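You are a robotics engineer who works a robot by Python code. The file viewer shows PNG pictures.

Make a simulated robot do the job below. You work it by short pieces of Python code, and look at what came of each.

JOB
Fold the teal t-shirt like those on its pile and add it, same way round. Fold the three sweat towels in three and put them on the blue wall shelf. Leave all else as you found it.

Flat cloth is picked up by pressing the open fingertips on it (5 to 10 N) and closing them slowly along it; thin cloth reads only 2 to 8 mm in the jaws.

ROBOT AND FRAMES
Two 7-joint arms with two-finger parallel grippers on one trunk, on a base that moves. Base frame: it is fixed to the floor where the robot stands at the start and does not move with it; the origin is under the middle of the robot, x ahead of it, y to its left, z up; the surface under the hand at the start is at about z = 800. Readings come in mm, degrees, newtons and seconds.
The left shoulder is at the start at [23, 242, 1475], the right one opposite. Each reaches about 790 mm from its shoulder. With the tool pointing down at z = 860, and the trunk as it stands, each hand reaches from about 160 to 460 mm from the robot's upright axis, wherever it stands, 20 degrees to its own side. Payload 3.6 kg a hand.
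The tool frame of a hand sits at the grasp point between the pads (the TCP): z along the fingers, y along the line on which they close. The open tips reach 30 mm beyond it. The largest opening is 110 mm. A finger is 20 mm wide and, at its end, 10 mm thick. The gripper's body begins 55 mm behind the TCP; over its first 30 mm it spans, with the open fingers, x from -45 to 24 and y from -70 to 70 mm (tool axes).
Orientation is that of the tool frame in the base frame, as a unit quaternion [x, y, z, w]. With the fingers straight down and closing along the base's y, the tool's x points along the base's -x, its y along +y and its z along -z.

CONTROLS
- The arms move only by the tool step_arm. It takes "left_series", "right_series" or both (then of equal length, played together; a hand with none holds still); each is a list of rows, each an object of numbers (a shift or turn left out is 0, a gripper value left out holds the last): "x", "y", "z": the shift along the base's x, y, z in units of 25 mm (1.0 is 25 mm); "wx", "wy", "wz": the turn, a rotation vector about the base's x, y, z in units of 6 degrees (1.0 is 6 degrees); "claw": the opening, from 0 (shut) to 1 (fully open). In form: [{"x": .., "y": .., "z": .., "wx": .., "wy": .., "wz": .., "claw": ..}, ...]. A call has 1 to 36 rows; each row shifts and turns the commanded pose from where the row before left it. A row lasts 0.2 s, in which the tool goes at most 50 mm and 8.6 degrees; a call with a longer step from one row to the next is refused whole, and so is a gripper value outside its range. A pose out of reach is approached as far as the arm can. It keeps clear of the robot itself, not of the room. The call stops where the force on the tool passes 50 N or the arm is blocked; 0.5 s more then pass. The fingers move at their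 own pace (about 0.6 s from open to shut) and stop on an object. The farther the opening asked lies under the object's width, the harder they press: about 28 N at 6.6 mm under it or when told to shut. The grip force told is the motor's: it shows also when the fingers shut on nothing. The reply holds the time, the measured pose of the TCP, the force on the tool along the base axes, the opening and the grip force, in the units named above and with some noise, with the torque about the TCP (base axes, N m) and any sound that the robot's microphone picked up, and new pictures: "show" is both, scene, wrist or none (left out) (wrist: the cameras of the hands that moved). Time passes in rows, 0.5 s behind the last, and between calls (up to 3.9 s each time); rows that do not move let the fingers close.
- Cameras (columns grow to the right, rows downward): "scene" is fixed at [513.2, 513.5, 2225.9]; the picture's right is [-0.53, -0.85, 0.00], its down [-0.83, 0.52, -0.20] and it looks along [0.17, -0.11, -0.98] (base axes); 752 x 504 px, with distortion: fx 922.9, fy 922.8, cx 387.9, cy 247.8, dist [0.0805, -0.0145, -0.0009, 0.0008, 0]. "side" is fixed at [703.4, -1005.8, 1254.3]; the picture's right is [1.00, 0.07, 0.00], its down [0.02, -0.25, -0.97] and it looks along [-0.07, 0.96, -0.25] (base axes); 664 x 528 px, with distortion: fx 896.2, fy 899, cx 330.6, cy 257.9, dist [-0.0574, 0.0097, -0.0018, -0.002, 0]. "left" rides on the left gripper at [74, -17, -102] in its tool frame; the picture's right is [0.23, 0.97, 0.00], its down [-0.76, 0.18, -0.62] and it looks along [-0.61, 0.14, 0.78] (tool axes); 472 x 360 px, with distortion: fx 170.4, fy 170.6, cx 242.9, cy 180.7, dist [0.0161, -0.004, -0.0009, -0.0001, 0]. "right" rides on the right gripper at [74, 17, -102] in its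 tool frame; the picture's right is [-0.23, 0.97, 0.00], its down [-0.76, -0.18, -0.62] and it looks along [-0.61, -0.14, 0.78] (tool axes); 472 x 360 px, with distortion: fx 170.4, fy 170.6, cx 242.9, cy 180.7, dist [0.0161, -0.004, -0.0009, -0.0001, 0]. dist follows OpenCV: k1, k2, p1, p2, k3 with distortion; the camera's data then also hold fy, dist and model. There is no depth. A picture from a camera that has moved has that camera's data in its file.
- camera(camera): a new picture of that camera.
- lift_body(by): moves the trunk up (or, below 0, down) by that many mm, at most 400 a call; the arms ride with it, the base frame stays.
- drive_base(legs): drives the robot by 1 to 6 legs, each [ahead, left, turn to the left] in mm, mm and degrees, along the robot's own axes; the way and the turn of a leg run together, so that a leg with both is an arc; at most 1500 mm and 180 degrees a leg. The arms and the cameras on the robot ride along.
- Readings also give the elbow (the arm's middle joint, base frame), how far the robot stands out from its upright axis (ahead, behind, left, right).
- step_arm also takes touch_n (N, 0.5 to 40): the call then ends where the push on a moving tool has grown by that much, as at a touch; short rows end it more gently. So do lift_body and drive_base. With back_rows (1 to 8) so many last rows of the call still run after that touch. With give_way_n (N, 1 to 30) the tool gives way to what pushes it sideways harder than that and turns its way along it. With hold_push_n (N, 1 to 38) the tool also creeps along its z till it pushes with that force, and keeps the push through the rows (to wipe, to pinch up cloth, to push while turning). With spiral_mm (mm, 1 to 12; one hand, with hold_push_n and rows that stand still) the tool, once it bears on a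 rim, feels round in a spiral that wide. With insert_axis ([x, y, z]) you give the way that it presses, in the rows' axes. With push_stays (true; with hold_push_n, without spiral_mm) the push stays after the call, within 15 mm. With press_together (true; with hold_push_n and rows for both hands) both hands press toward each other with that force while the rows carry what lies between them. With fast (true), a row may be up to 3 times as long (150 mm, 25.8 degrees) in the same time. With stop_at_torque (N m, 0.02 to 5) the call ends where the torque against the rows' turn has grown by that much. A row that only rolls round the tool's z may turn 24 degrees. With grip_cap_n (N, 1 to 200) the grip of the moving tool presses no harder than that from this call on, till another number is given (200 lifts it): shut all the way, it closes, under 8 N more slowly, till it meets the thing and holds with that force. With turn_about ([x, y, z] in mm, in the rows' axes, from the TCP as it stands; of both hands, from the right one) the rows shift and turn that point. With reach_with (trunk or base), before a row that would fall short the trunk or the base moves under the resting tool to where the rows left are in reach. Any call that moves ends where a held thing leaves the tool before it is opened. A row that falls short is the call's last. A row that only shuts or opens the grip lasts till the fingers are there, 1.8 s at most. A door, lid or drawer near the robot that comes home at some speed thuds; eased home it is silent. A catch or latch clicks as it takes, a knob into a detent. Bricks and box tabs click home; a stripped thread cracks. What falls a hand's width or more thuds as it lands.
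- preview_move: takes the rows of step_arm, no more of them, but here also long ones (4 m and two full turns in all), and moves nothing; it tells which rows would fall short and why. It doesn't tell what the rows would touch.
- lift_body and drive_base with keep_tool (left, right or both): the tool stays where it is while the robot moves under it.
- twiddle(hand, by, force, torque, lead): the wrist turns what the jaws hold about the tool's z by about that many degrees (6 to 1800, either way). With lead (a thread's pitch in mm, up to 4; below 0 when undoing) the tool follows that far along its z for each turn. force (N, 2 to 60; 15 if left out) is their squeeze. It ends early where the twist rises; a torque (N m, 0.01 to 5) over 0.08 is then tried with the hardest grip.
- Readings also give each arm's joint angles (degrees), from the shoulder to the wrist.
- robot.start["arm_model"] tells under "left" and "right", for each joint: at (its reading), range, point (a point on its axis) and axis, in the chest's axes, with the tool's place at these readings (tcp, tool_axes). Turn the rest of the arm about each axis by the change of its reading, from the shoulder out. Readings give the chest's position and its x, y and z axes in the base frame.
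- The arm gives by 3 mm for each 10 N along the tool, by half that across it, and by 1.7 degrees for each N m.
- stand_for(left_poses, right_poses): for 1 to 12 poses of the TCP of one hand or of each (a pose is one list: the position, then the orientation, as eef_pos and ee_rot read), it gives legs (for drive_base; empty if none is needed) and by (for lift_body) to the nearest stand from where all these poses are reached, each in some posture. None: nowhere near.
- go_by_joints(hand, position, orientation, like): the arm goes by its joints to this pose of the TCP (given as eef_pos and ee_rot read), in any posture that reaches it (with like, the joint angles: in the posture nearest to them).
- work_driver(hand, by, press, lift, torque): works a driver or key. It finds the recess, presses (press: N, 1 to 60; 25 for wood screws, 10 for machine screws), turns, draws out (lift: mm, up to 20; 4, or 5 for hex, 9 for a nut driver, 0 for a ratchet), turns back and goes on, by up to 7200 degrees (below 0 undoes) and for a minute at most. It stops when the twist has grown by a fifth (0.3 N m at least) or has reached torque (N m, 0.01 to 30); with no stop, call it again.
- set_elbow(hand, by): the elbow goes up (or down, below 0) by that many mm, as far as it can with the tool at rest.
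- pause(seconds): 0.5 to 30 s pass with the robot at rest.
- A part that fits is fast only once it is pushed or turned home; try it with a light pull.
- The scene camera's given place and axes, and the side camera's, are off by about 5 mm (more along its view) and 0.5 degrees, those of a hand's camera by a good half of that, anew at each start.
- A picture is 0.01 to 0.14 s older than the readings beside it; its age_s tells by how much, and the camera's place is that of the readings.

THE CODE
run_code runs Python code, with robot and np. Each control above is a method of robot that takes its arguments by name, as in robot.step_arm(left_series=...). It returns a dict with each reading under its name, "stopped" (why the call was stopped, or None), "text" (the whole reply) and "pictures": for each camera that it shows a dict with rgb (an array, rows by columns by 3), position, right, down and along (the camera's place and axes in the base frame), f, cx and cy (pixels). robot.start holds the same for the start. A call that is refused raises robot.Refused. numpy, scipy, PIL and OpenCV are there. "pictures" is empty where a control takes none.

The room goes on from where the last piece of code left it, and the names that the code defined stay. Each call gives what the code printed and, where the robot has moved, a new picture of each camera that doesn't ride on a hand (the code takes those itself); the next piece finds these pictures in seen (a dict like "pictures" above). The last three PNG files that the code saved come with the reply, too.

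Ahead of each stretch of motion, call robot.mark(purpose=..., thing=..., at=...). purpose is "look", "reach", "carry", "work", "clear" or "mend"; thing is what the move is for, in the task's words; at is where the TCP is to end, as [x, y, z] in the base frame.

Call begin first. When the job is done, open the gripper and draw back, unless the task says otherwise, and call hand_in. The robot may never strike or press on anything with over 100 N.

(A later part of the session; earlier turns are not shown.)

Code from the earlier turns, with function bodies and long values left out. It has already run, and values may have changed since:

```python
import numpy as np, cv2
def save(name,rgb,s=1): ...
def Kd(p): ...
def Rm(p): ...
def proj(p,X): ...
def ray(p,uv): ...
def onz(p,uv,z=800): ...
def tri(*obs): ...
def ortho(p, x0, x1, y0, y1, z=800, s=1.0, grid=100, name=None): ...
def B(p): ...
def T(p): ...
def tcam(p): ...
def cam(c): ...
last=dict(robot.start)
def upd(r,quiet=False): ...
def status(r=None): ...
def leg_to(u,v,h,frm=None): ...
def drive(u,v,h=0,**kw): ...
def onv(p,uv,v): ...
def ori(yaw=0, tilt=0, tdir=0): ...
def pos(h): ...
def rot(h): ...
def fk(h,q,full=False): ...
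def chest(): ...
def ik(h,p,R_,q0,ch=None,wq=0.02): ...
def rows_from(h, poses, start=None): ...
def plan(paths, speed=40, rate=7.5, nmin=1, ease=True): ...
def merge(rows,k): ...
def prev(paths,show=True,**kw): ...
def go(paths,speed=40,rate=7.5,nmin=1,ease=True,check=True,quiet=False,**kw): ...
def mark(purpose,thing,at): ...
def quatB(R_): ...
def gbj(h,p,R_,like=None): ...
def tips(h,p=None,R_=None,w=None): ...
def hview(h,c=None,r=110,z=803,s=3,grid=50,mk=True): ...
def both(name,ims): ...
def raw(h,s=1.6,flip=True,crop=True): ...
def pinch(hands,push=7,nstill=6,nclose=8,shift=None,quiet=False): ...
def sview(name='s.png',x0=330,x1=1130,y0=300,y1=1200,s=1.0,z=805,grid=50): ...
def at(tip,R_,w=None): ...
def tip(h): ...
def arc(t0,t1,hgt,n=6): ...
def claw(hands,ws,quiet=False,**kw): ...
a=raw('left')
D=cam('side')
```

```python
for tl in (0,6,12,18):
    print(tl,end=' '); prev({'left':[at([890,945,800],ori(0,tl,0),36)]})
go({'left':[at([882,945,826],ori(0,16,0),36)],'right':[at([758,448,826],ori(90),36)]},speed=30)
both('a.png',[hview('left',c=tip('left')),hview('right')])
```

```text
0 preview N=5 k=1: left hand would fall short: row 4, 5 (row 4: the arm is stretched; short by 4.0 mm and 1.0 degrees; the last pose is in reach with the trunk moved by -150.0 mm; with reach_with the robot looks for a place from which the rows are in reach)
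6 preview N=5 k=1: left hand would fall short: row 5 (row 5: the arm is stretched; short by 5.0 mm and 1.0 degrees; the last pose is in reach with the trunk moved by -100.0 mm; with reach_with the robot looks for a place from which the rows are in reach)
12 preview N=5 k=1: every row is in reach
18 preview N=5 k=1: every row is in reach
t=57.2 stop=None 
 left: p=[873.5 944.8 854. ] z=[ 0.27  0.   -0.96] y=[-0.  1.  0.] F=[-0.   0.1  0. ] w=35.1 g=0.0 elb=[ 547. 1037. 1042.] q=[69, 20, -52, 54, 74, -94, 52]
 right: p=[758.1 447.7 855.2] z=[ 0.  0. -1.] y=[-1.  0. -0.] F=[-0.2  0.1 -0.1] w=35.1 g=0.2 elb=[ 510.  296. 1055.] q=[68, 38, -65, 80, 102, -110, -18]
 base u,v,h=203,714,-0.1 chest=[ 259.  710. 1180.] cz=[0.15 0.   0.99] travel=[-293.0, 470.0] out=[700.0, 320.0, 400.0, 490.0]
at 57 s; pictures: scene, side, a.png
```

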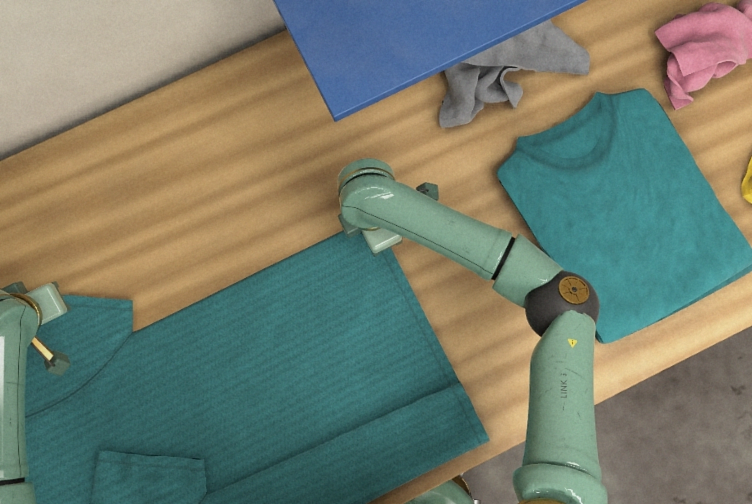

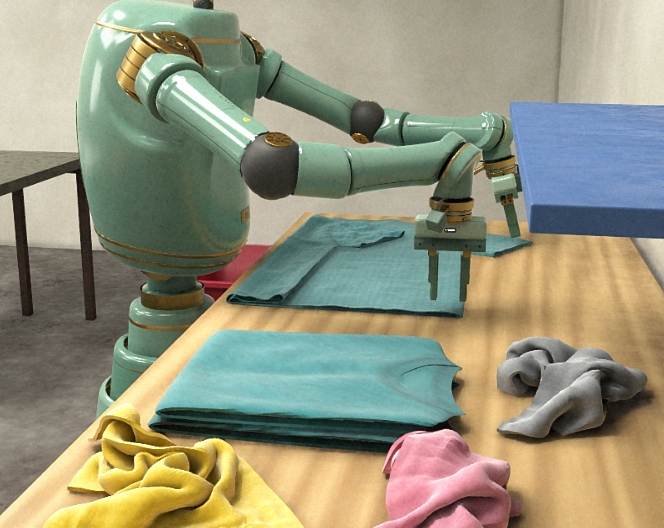

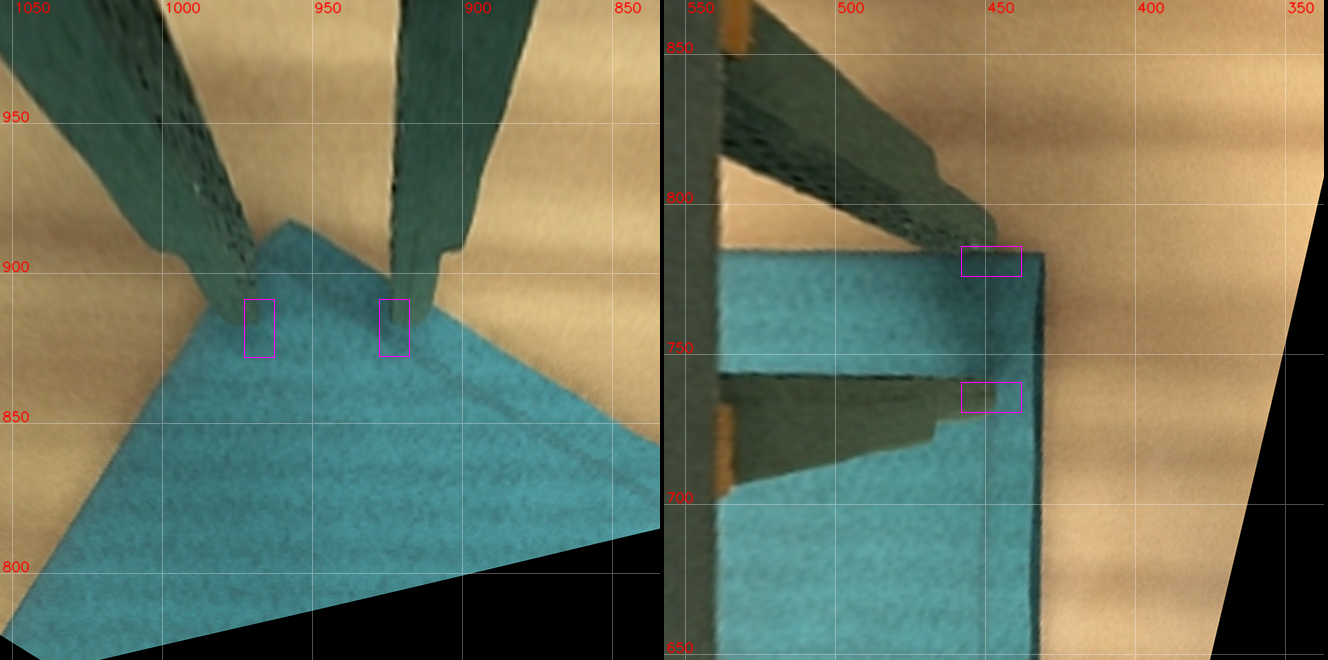

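```python
def pinch(hands,push=7,nstill=5,nclose=6,shift=None,quiet=False):
    ser={}
    for h in hands:
        w0=last[h+'_grip_width']
        ws=list(np.linspace(w0,9,nclose)[1:])+[0]
        rows=[dict() for _ in range(nstill)]; wp=w0
        for w in ws:
            d=B(shift[h])/25*(wp-w)/w0 if shift and h in shift else np.zeros(3); wp=w
            rows.append(dict(x=float(d[0]),y=float(d[1]),z=float(d[2]),claw=float(w/110)))
        rows+=[dict(claw=0.0)]
        for r in rows: r.setdefault('x',0.0)
        ser[h+'_series']=rows
    return upd(robot.step_arm(**ser,hold_push_n=push),quiet)
go({'left':[at([892,948,813],ori(0,16,0))],'right':[at([757,446,810],ori(90))]},speed=15,quiet=True)
pinch(['left','right'],shift={'right':[-15,0,0]})
both('b.png',[raw('left'),raw('right')])
```

```text
t=61.0 stop=None 
 left: p=[886.4 947.5 835.9] z=[ 0.28 -0.   -0.96] y=[ 0.01  1.   -0.  ] F=[-1.4 -0.2  7.1] w=3.5 g=23.2 elb=[ 554. 1020. 1045.] q=[70, 17, -52, 45, 71, -87, 45]
 right: p=[743.3 446.4 831.3] z=[ 0.01  0.   -1.  ] y=[-1.   -0.01 -0.01] F=[ 1.9 -0.2  6.5] w=4.3 g=24.1 elb=[ 499.  290. 1043.] q=[65, 40, -65, 83, 98, -106, -19]
 base u,v,h=204,714,-0.1 chest=[ 258.  710. 1180.] cz=[0.15 0.   0.99] travel=[-293.0, 470.0] out=[710.0, 320.0, 380.0, 500.0]
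at 61 s; pictures: scene, side, b.png
```

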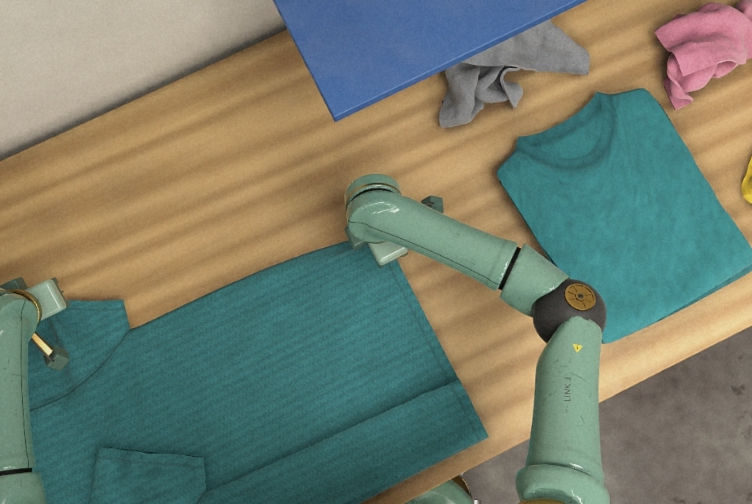

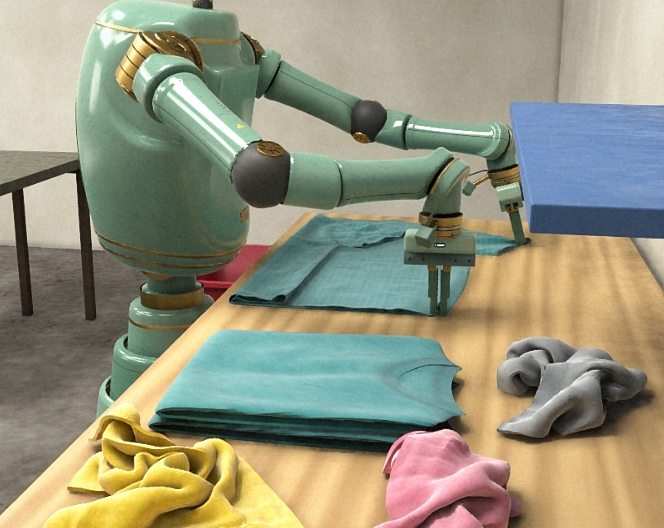

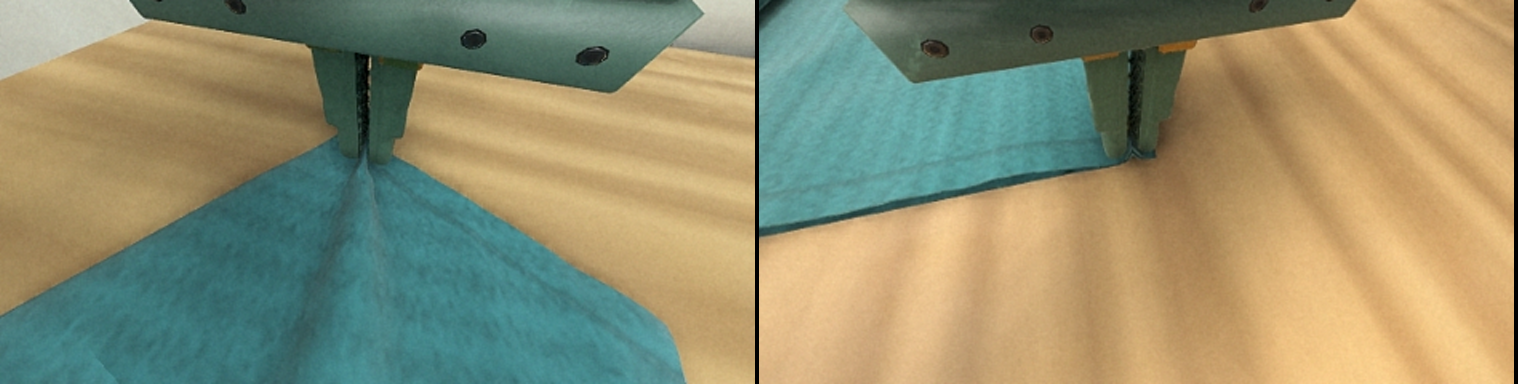

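```python
al=arc(tip('left'),[486,948,826],168); ar=arc(tip('right'),[619,446,819],42)
tl=[20,26,32,40,46,50]; tr=[3,10,20,30,38,42]
pa={'left':[at(p,ori(0,tl[k],0)) for k,p in enumerate(al)],'right':[at(p,ori(90,tr[k],0)) for k,p in enumerate(ar)]}
mark('work','teal t-shirt',pa['left'][-1][0])
go({h:pa[h][:3] for h in pa},speed=26,quiet=True)
upd(robot.lift_body(by=160,keep_tool='both'))
prev({h:pa[h][3:] for h in pa},speed=26)
sview(x0=300,x1=950)
```

```text
t=67.1 stop=None 
 left: p=[ 674.7  947.8 1005.5] z=[ 0.52  0.   -0.85] y=[-0.  1. -0.] F=[-0.8  0.   0.2] w=3.2 g=23.0 elb=[ 387. 1167. 1164.] q=[39, 48, -56, 114, 56, -90, 84]
 right: p=[669.2 446.2 876.2] z=[ 0.33  0.   -0.94] y=[-0.94  0.   -0.33] F=[-0.4 -0.1 -0.5] w=4.3 g=24.6 elb=[ 398.  270. 1155.] q=[41, 44, -70, 91, 58, -71, -18]
 base u,v,h=203,714,-0.2 chest=[ 220.  710. 1339.] cz=[0.05 0.   1.  ] travel=[-453.0, 310.0] out=[500.0, 320.0, 530.0, 510.0]
preview N=13 k=1: every row is in reach
at 67 s; pictures: scene, side, s.png
```

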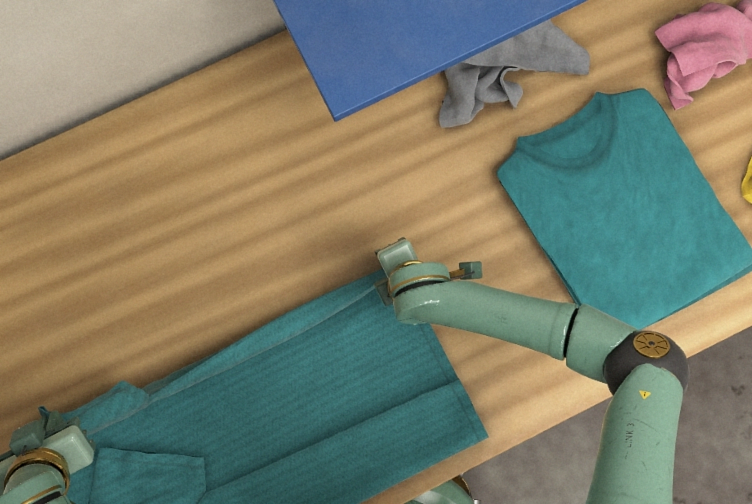

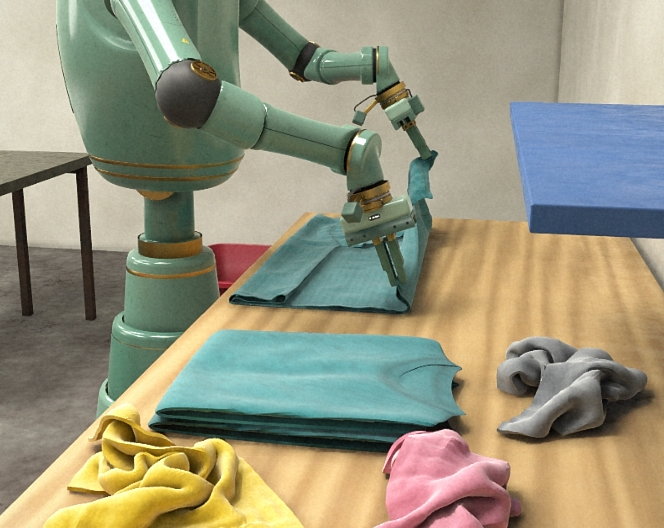

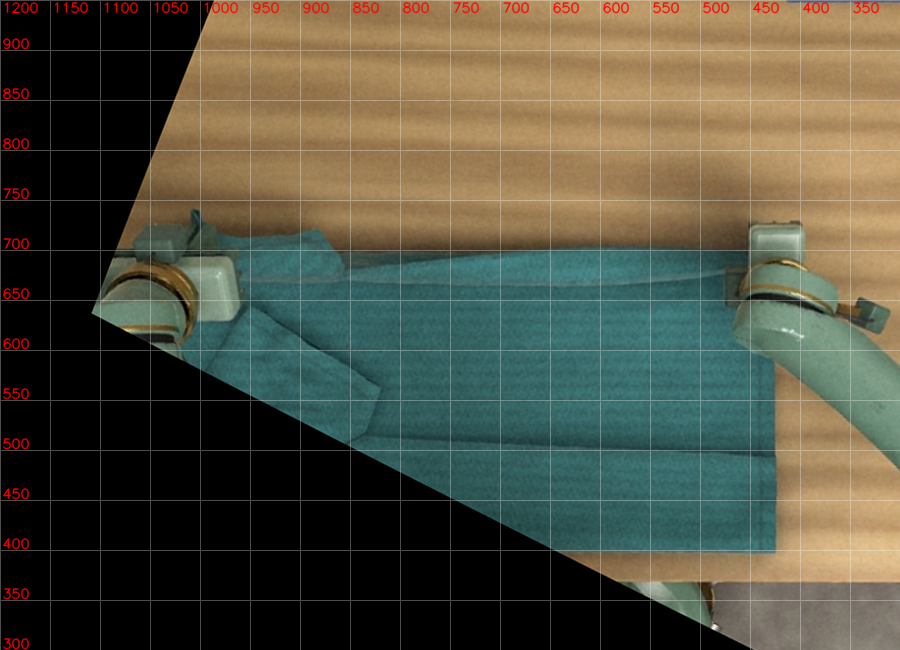

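```python
go({h:pa[h][3:] for h in pa},speed=26)
sview(x0=300,x1=800,s=1.4)
both('b.png',[raw('left'),raw('right')])
D=cam('side'); save('c.png',D['rgb'][190:320,200:440],5)
```

```text
t=70.8 stop=None 
 left: p=[462.3 948.5 846.5] z=[ 0.77  0.   -0.64] y=[-0.  1.  0.] F=[-1.  -0.4  0.7] w=3.2 g=23.4 elb=[ 239. 1180. 1124.] q=[0, 52, -72, 114, -25, -72, 122]
 right: p=[598.9 446.1 842.3] z=[ 0.67 -0.   -0.75] y=[-0.75 -0.01 -0.67] F=[-0.6 -0.5 -1. ] w=4.3 g=23.9 elb=[ 315.  250. 1127.] q=[19, 49, -68, 102, 5, -57, 7]
 base u,v,h=203,714,-0.2 chest=[ 220.  710. 1339.] cz=[0.05 0.   1.  ] travel=[-453.0, 310.0] out=[430.0, 320.0, 540.0, 530.0]
at 71 s; pictures: scene, side, s.png, b.png, c.png
```

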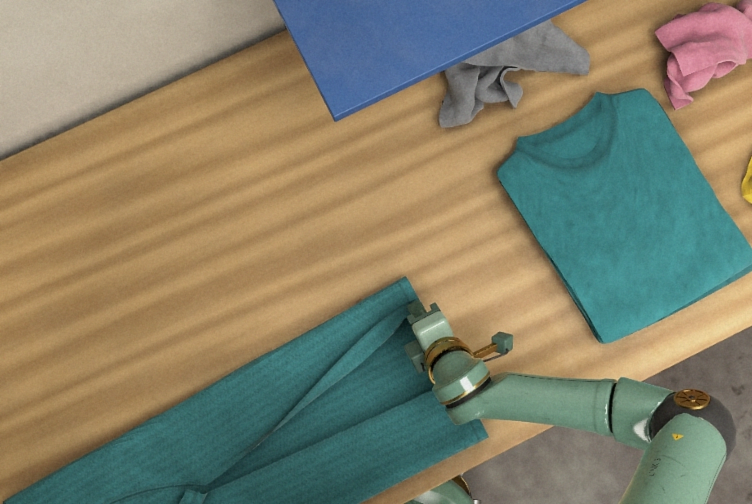

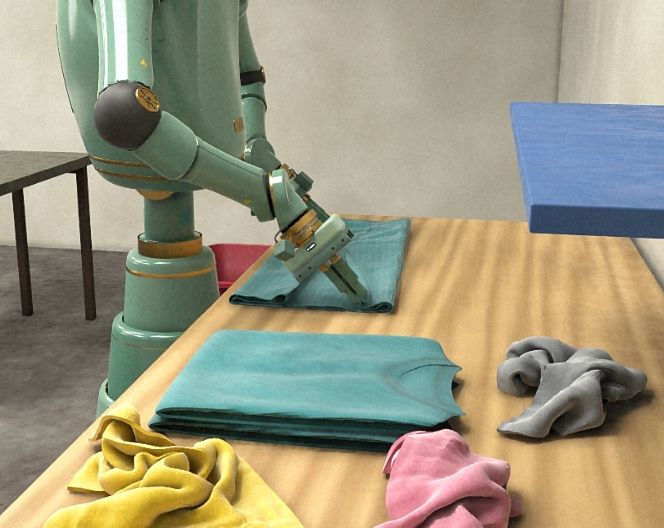

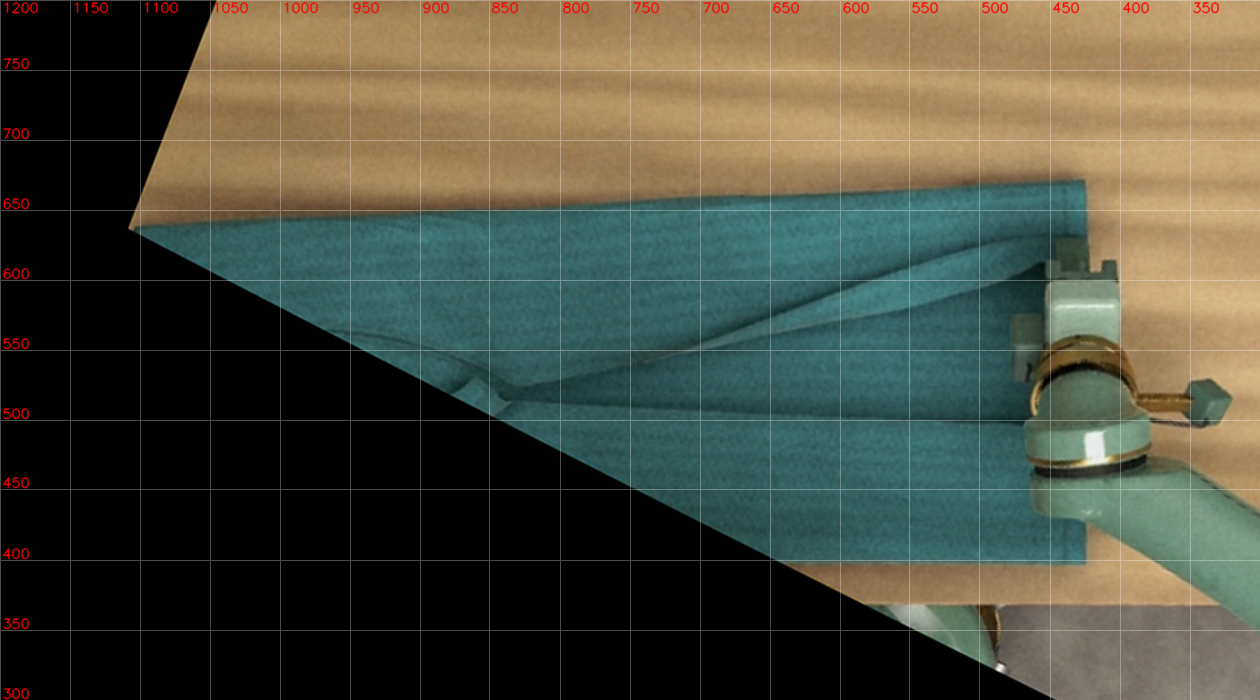

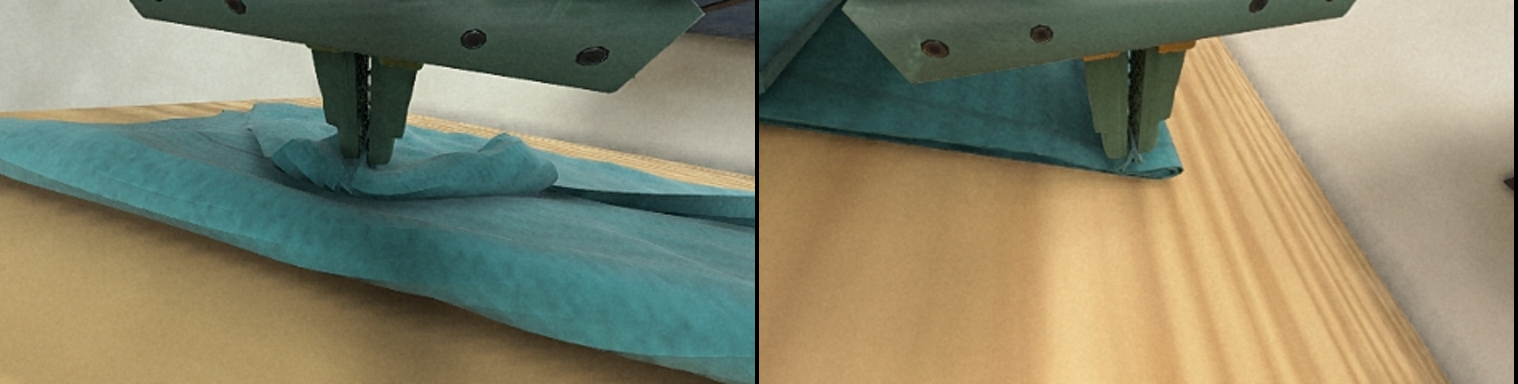

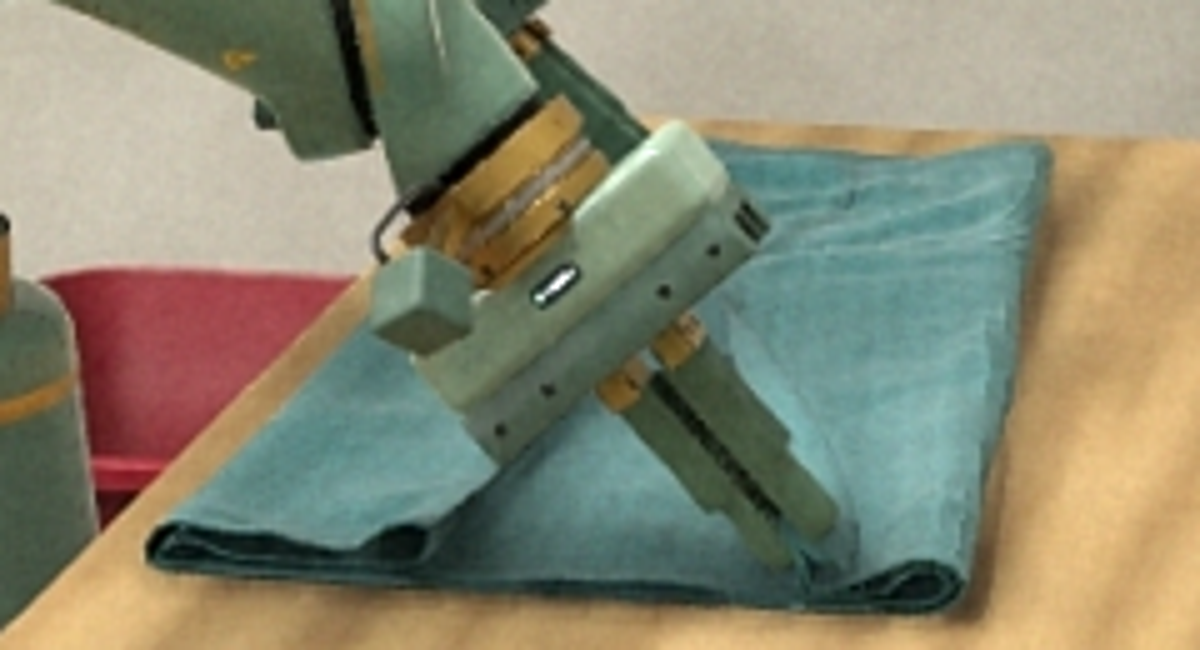

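```python
mark('mend','teal t-shirt',[520,948,848])
pa={'left':[at([545,948,905],ori(0,46,0)),at([640,948,965],ori(0,40,0)),at([715,948,975],ori(0,38,0)),at([660,948,955],ori(0,44,0)),at([585,948,900],ori(0,52,0)),at([545,948,832],ori(0,52,0))],
    'right':[at([630,446,836],ori(90,38,0)),at([660,446,848],ori(90,32,0)),at([684,446,848],ori(90,28,0)),at([665,446,848],ori(90,34,0)),at([636,446,836],ori(90,40,0)),at([621,446,821],ori(90,42,0))]}
go(pa,speed=28)
sview(x0=300,x1=800,s=1.4)
both('b.png',[raw('left'),raw('right')])
```

```text
t=75.4 stop=None 
 left: p=[521.4 947.8 850.1] z=[ 0.79 -0.   -0.62] y=[0.01 1.   0.  ] F=[-0.9  0.   1.1] w=3.2 g=22.5 elb=[ 260. 1171. 1116.] q=[5, 49, -68, 110, -21, -66, 115]
 right: p=[601.2 445.7 843. ] z=[ 0.67  0.   -0.74] y=[-0.74  0.   -0.67] F=[-0.2 -0.4 -1.3] w=4.3 g=23.7 elb=[ 313.  251. 1126.] q=[19, 49, -66, 101, 5, -56, 7]
 base u,v,h=203,714,-0.1 chest=[ 220.  710. 1340.] cz=[ 0.05 -0.    1.  ] travel=[-453.0, 310.0] out=[430.0, 320.0, 530.0, 530.0]
at 76 s; pictures: scene, side, s.png, b.png
```

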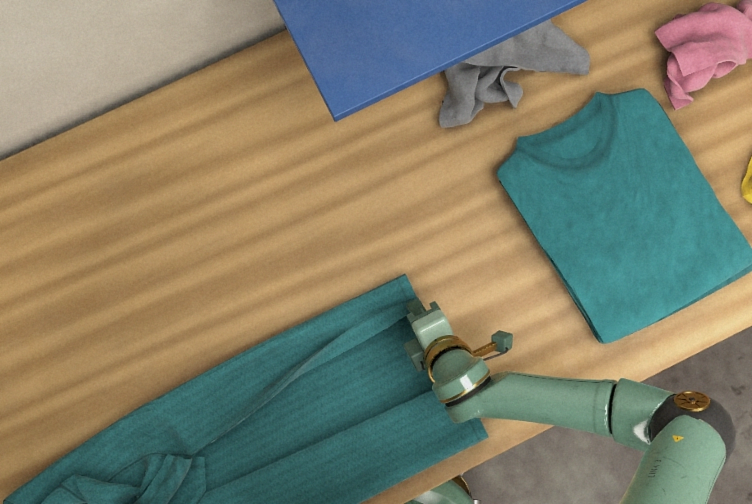

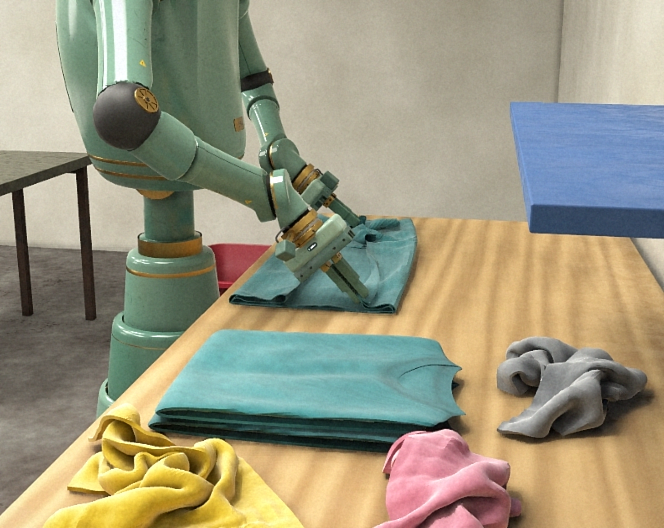

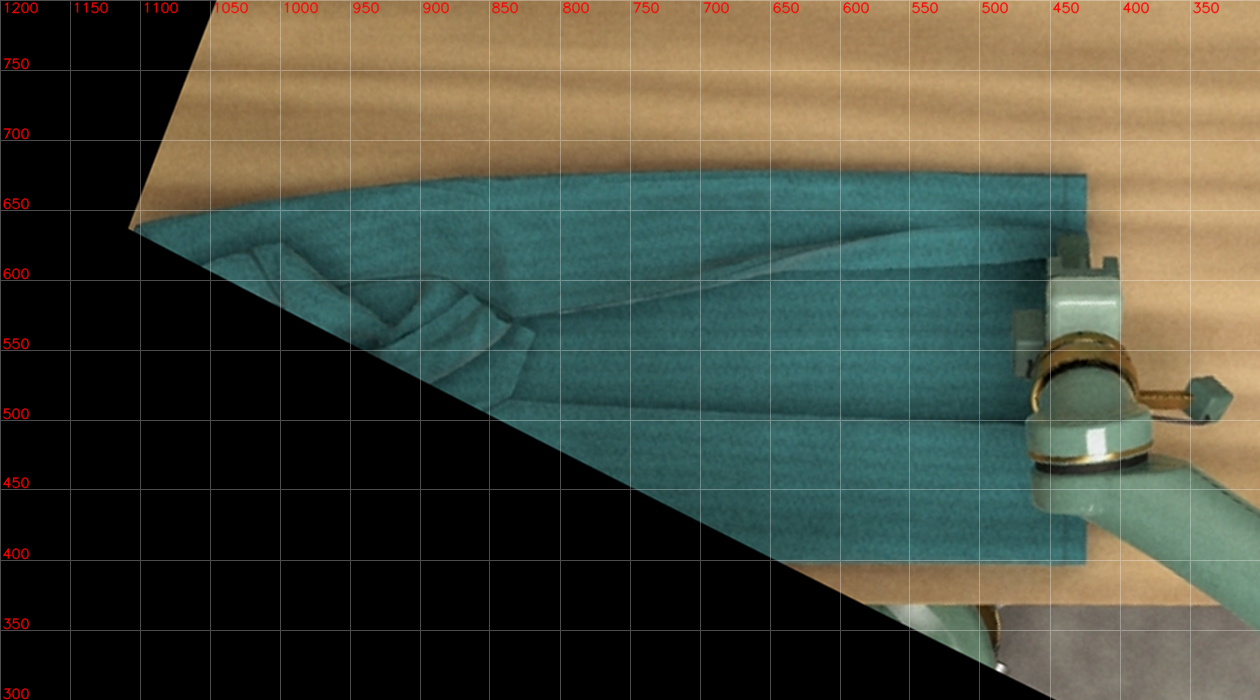

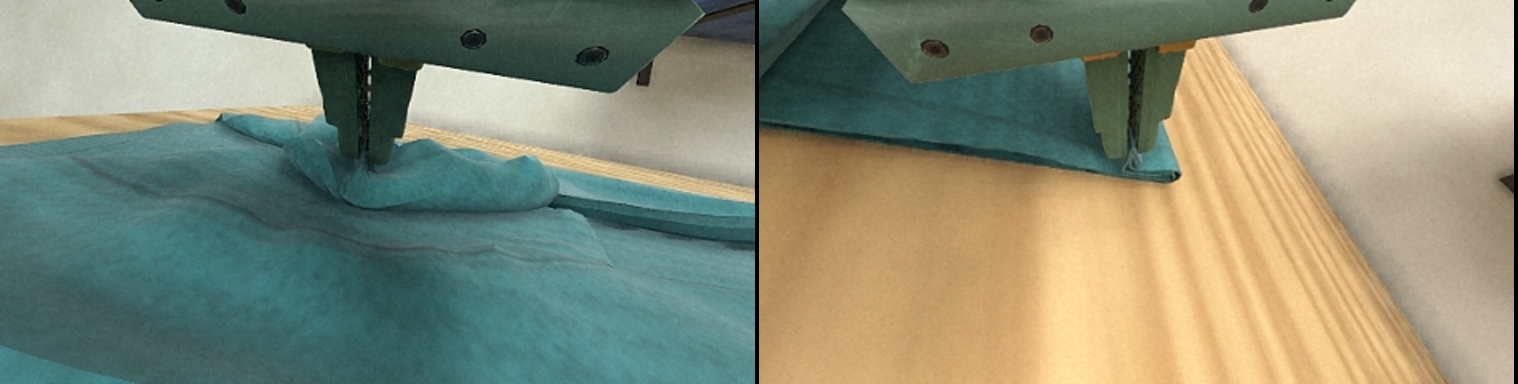

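```python
mark('clear','teal t-shirt',[470,950,900])
go({'left':[at([538,948,833],ori(0,50,0),30),at([500,948,836],ori(0,40,0),44),at([480,955,880],ori(0,15,0),44)],
    'right':[at([615,446,824],ori(90,36,0),26),at([570,446,822],ori(90,20,0),36),at([540,440,850],ori(90,5,0),40)]},speed=18,rate=6)
sview(x0=300,x1=800,s=1.4)
both('a.png',[hview('left',c=[560,980],r=190,s=2.2,z=812),raw('right')])
```

```text
t=78.0 stop=None 
 left: p=[472.  955.2 909.4] z=[ 0.27  0.   -0.96] y=[-0.01  1.   -0.  ] F=[-0.4  0.2  0.2] w=42.4 g=0.1 elb=[ 294. 1206. 1163.] q=[16, 59, -63, 130, 47, -89, 96]
 right: p=[537.6 440.2 880.4] z=[ 0.09  0.   -1.  ] y=[-1.   -0.   -0.09] F=[ 0.1 -0.5 -0.3] w=41.3 g=0.0 elb=[ 352.  227. 1173.] q=[34, 55, -71, 111, 68, -83, -8]
 base u,v,h=203,714,-0.2 chest=[ 220.  710. 1340.] cz=[0.05 0.   1.  ] travel=[-453.0, 310.0] out=[390.0, 320.0, 560.0, 550.0]
at 78 s; pictures: scene, side, s.png, a.png
```

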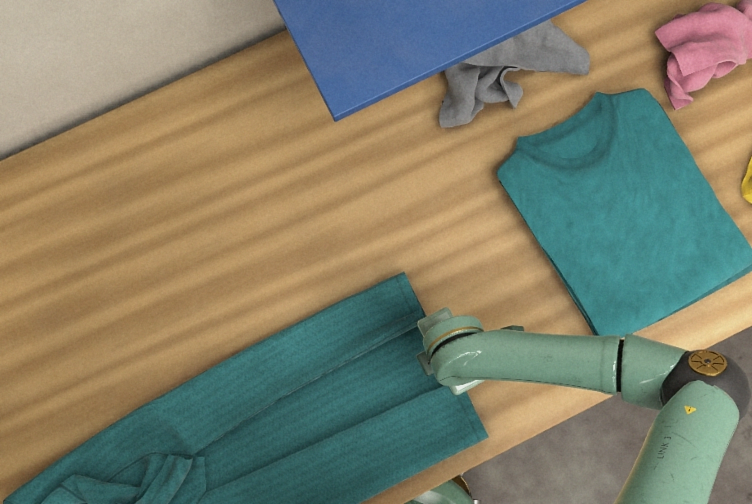

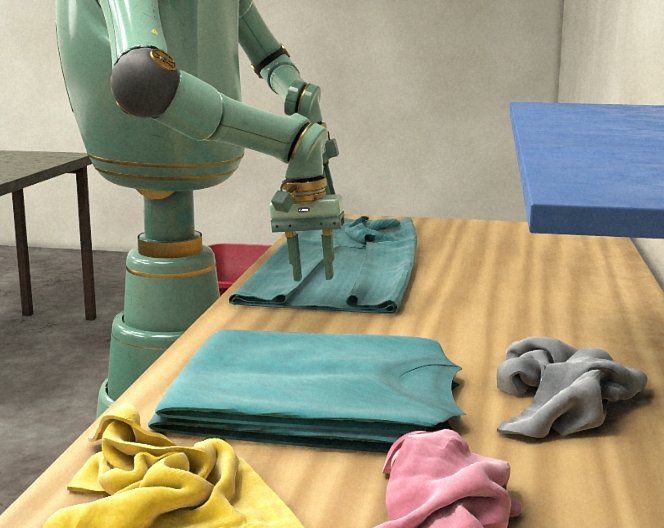

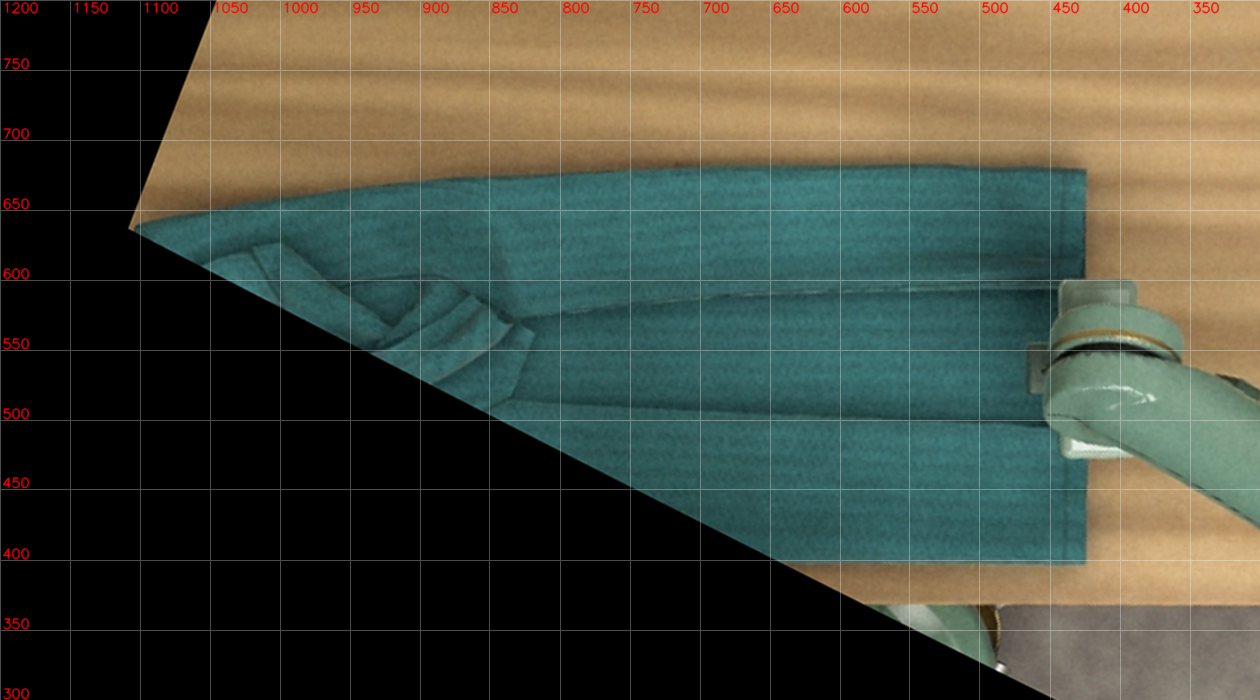

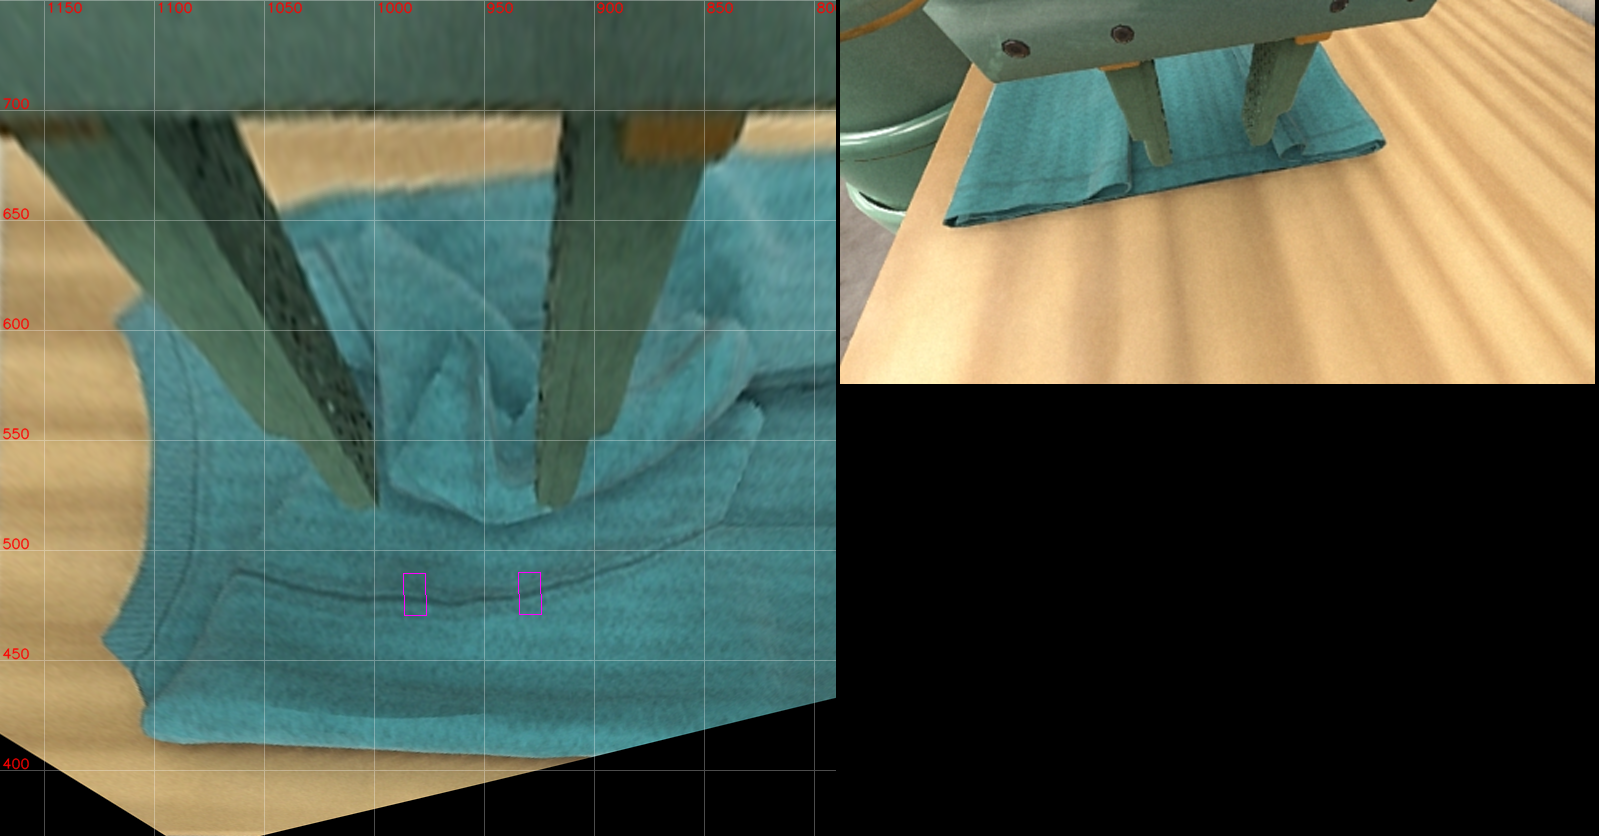

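```python
L1=cam('left')
save('b.png',L1['rgb'][:170,110:380][::-1,::-1],5)
D=cam('side'); save('c.png',D['rgb'][200:270,310:430],10)
S=cam('scene'); save('s.png',S['rgb'][390:504,0:240],6)
```

```text
at 78 s; pictures: b.png, c.png, s.png
```

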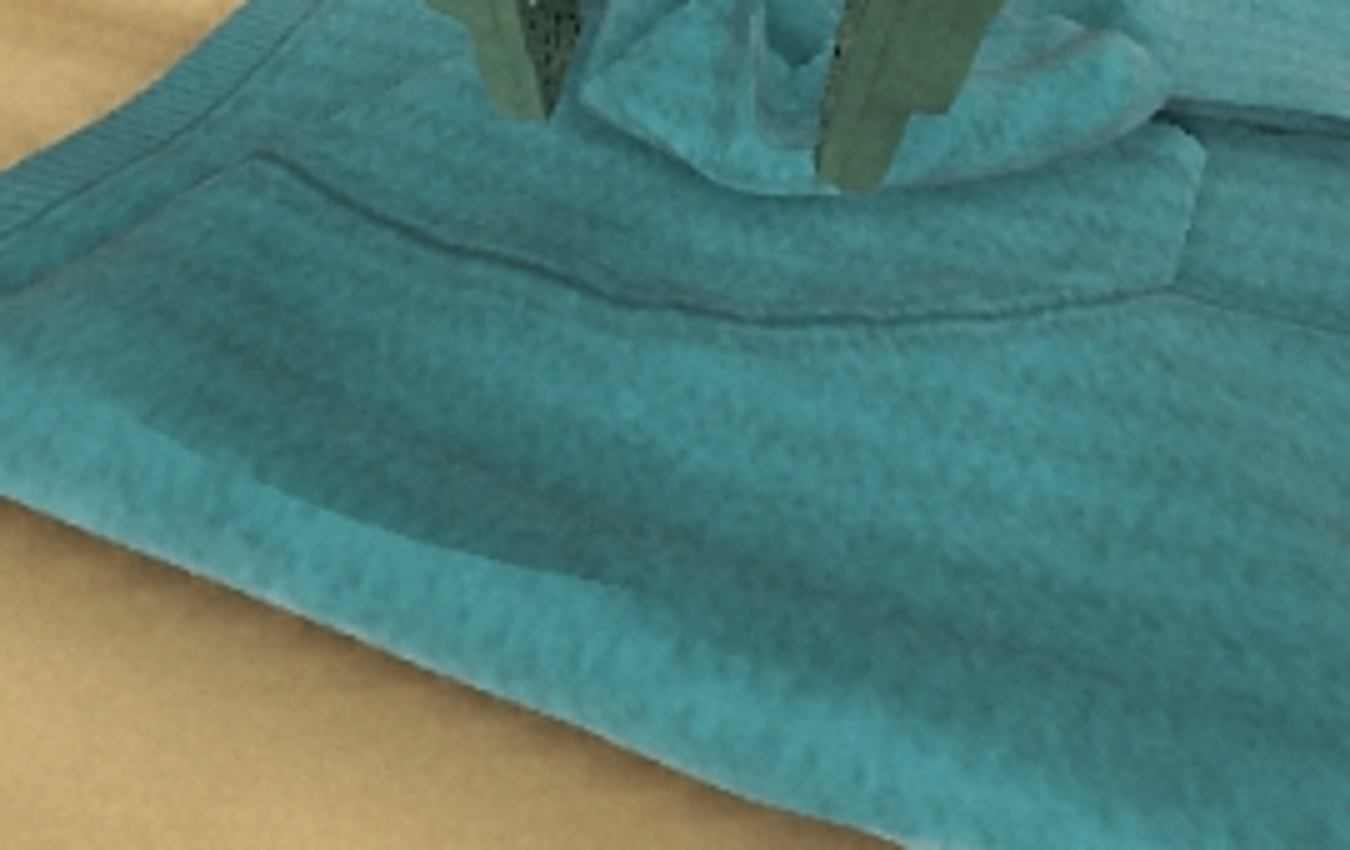

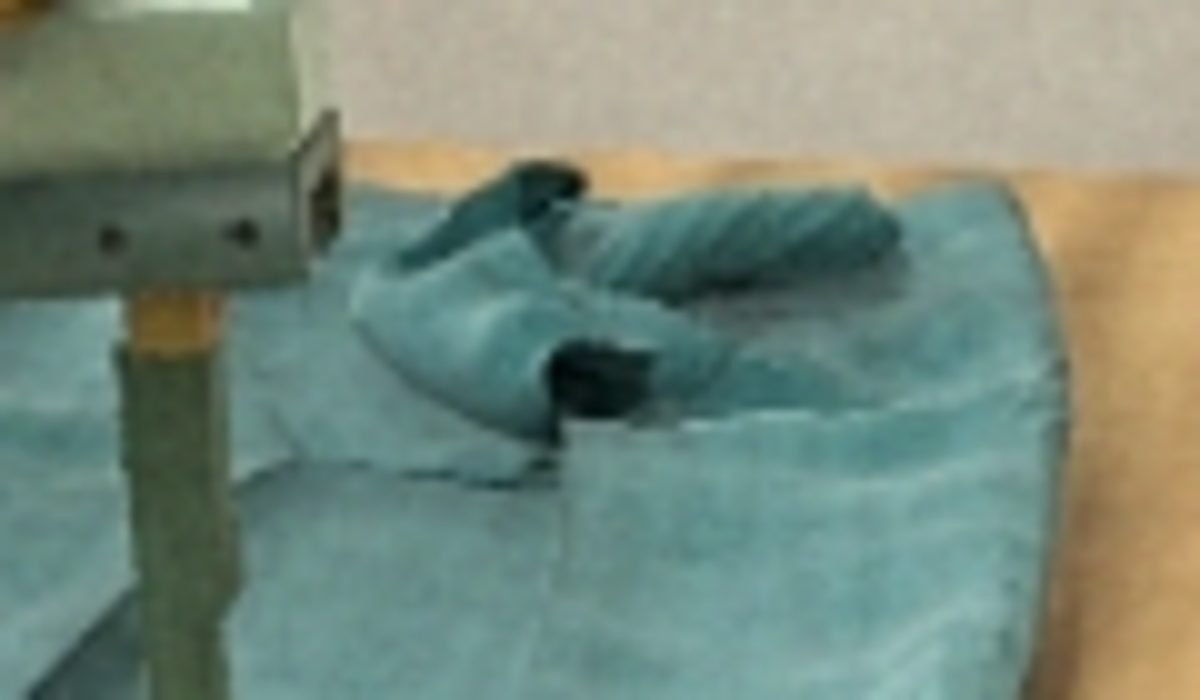

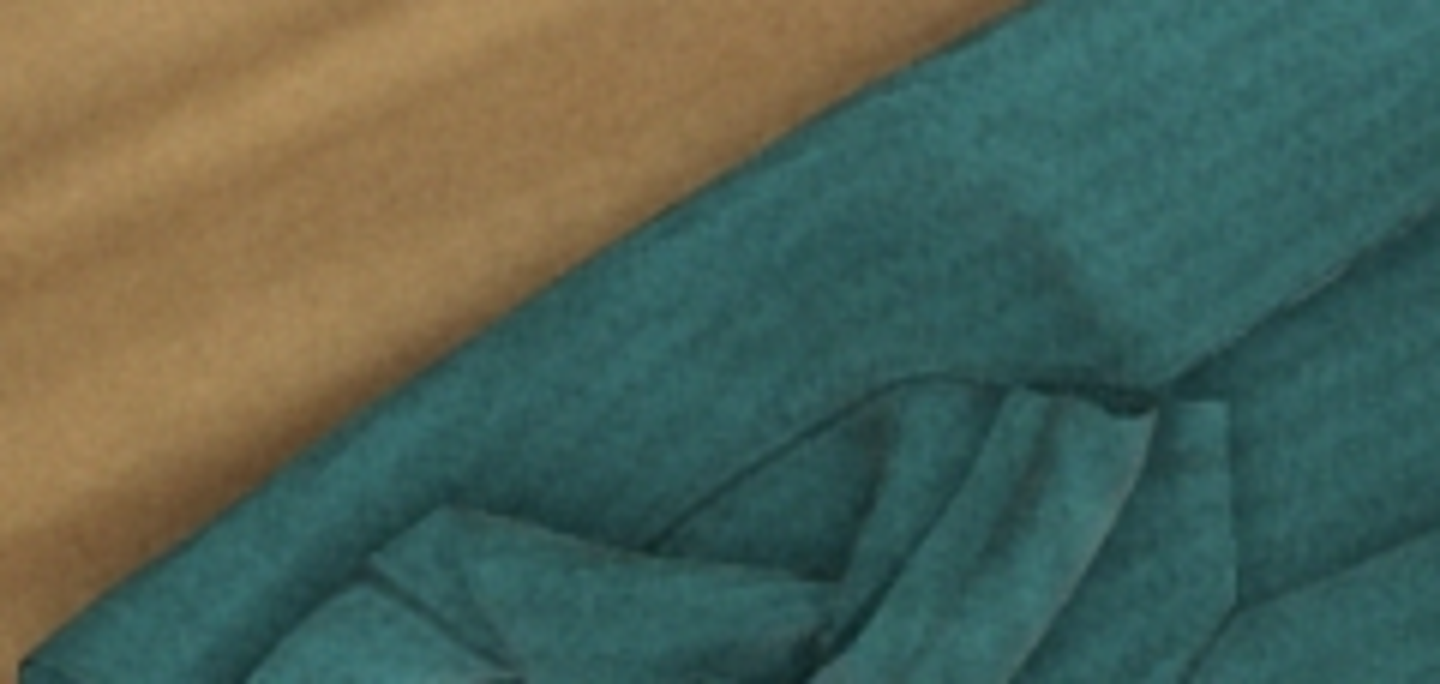

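```python
print(tri((D,(368,217.3)),(L1,tuple(proj(L1,[598,962,812])))))
mark('mend','teal t-shirt sleeve',[575,960,865])
go({'left':[at([530,958,895],ori(0,-5,0),40),at([590,960,880],ori(0,30,180),36)]},speed=30)
L2=cam('left')
both('a.png',[hview('left',c=[580,980],r=160,s=2.8,z=815)])
save('b.png',L2['rgb'][:220,110:380][::-1,::-1],4)
D=cam('side'); save('c.png',D['rgb'][170:270,310:430],8)
```

```text
(array([552.4, 956.9, 846.4]), [1.2, 1.2])
t=80.1 stop=None 
 left: p=[605.  960.  905.4] z=[-0.51 -0.   -0.86] y=[ 0.  1. -0.] F=[-0.1 -0.4 -0.5] w=36.2 g=0.1 elb=[ 456. 1087. 1158.] q=[50, 30, -67, 66, 118, -126, 76]
 right: p=[537.6 440.3 880.3] z=[ 0.09  0.   -1.  ] y=[-1.   -0.   -0.09] F=[-0.1 -0.3 -0.2] w=41.3 g=0.0 elb=[ 352.  228. 1173.] q=[34, 55, -71, 111, 68, -83, -8]
 base u,v,h=203,714,-0.1 chest=[ 220.  710. 1340.] cz=[0.05 0.   1.  ] travel=[-453.0, 310.0] out=[550.0, 320.0, 450.0, 550.0]
at 80 s; pictures: scene, side, a.png, b.png, c.png
```

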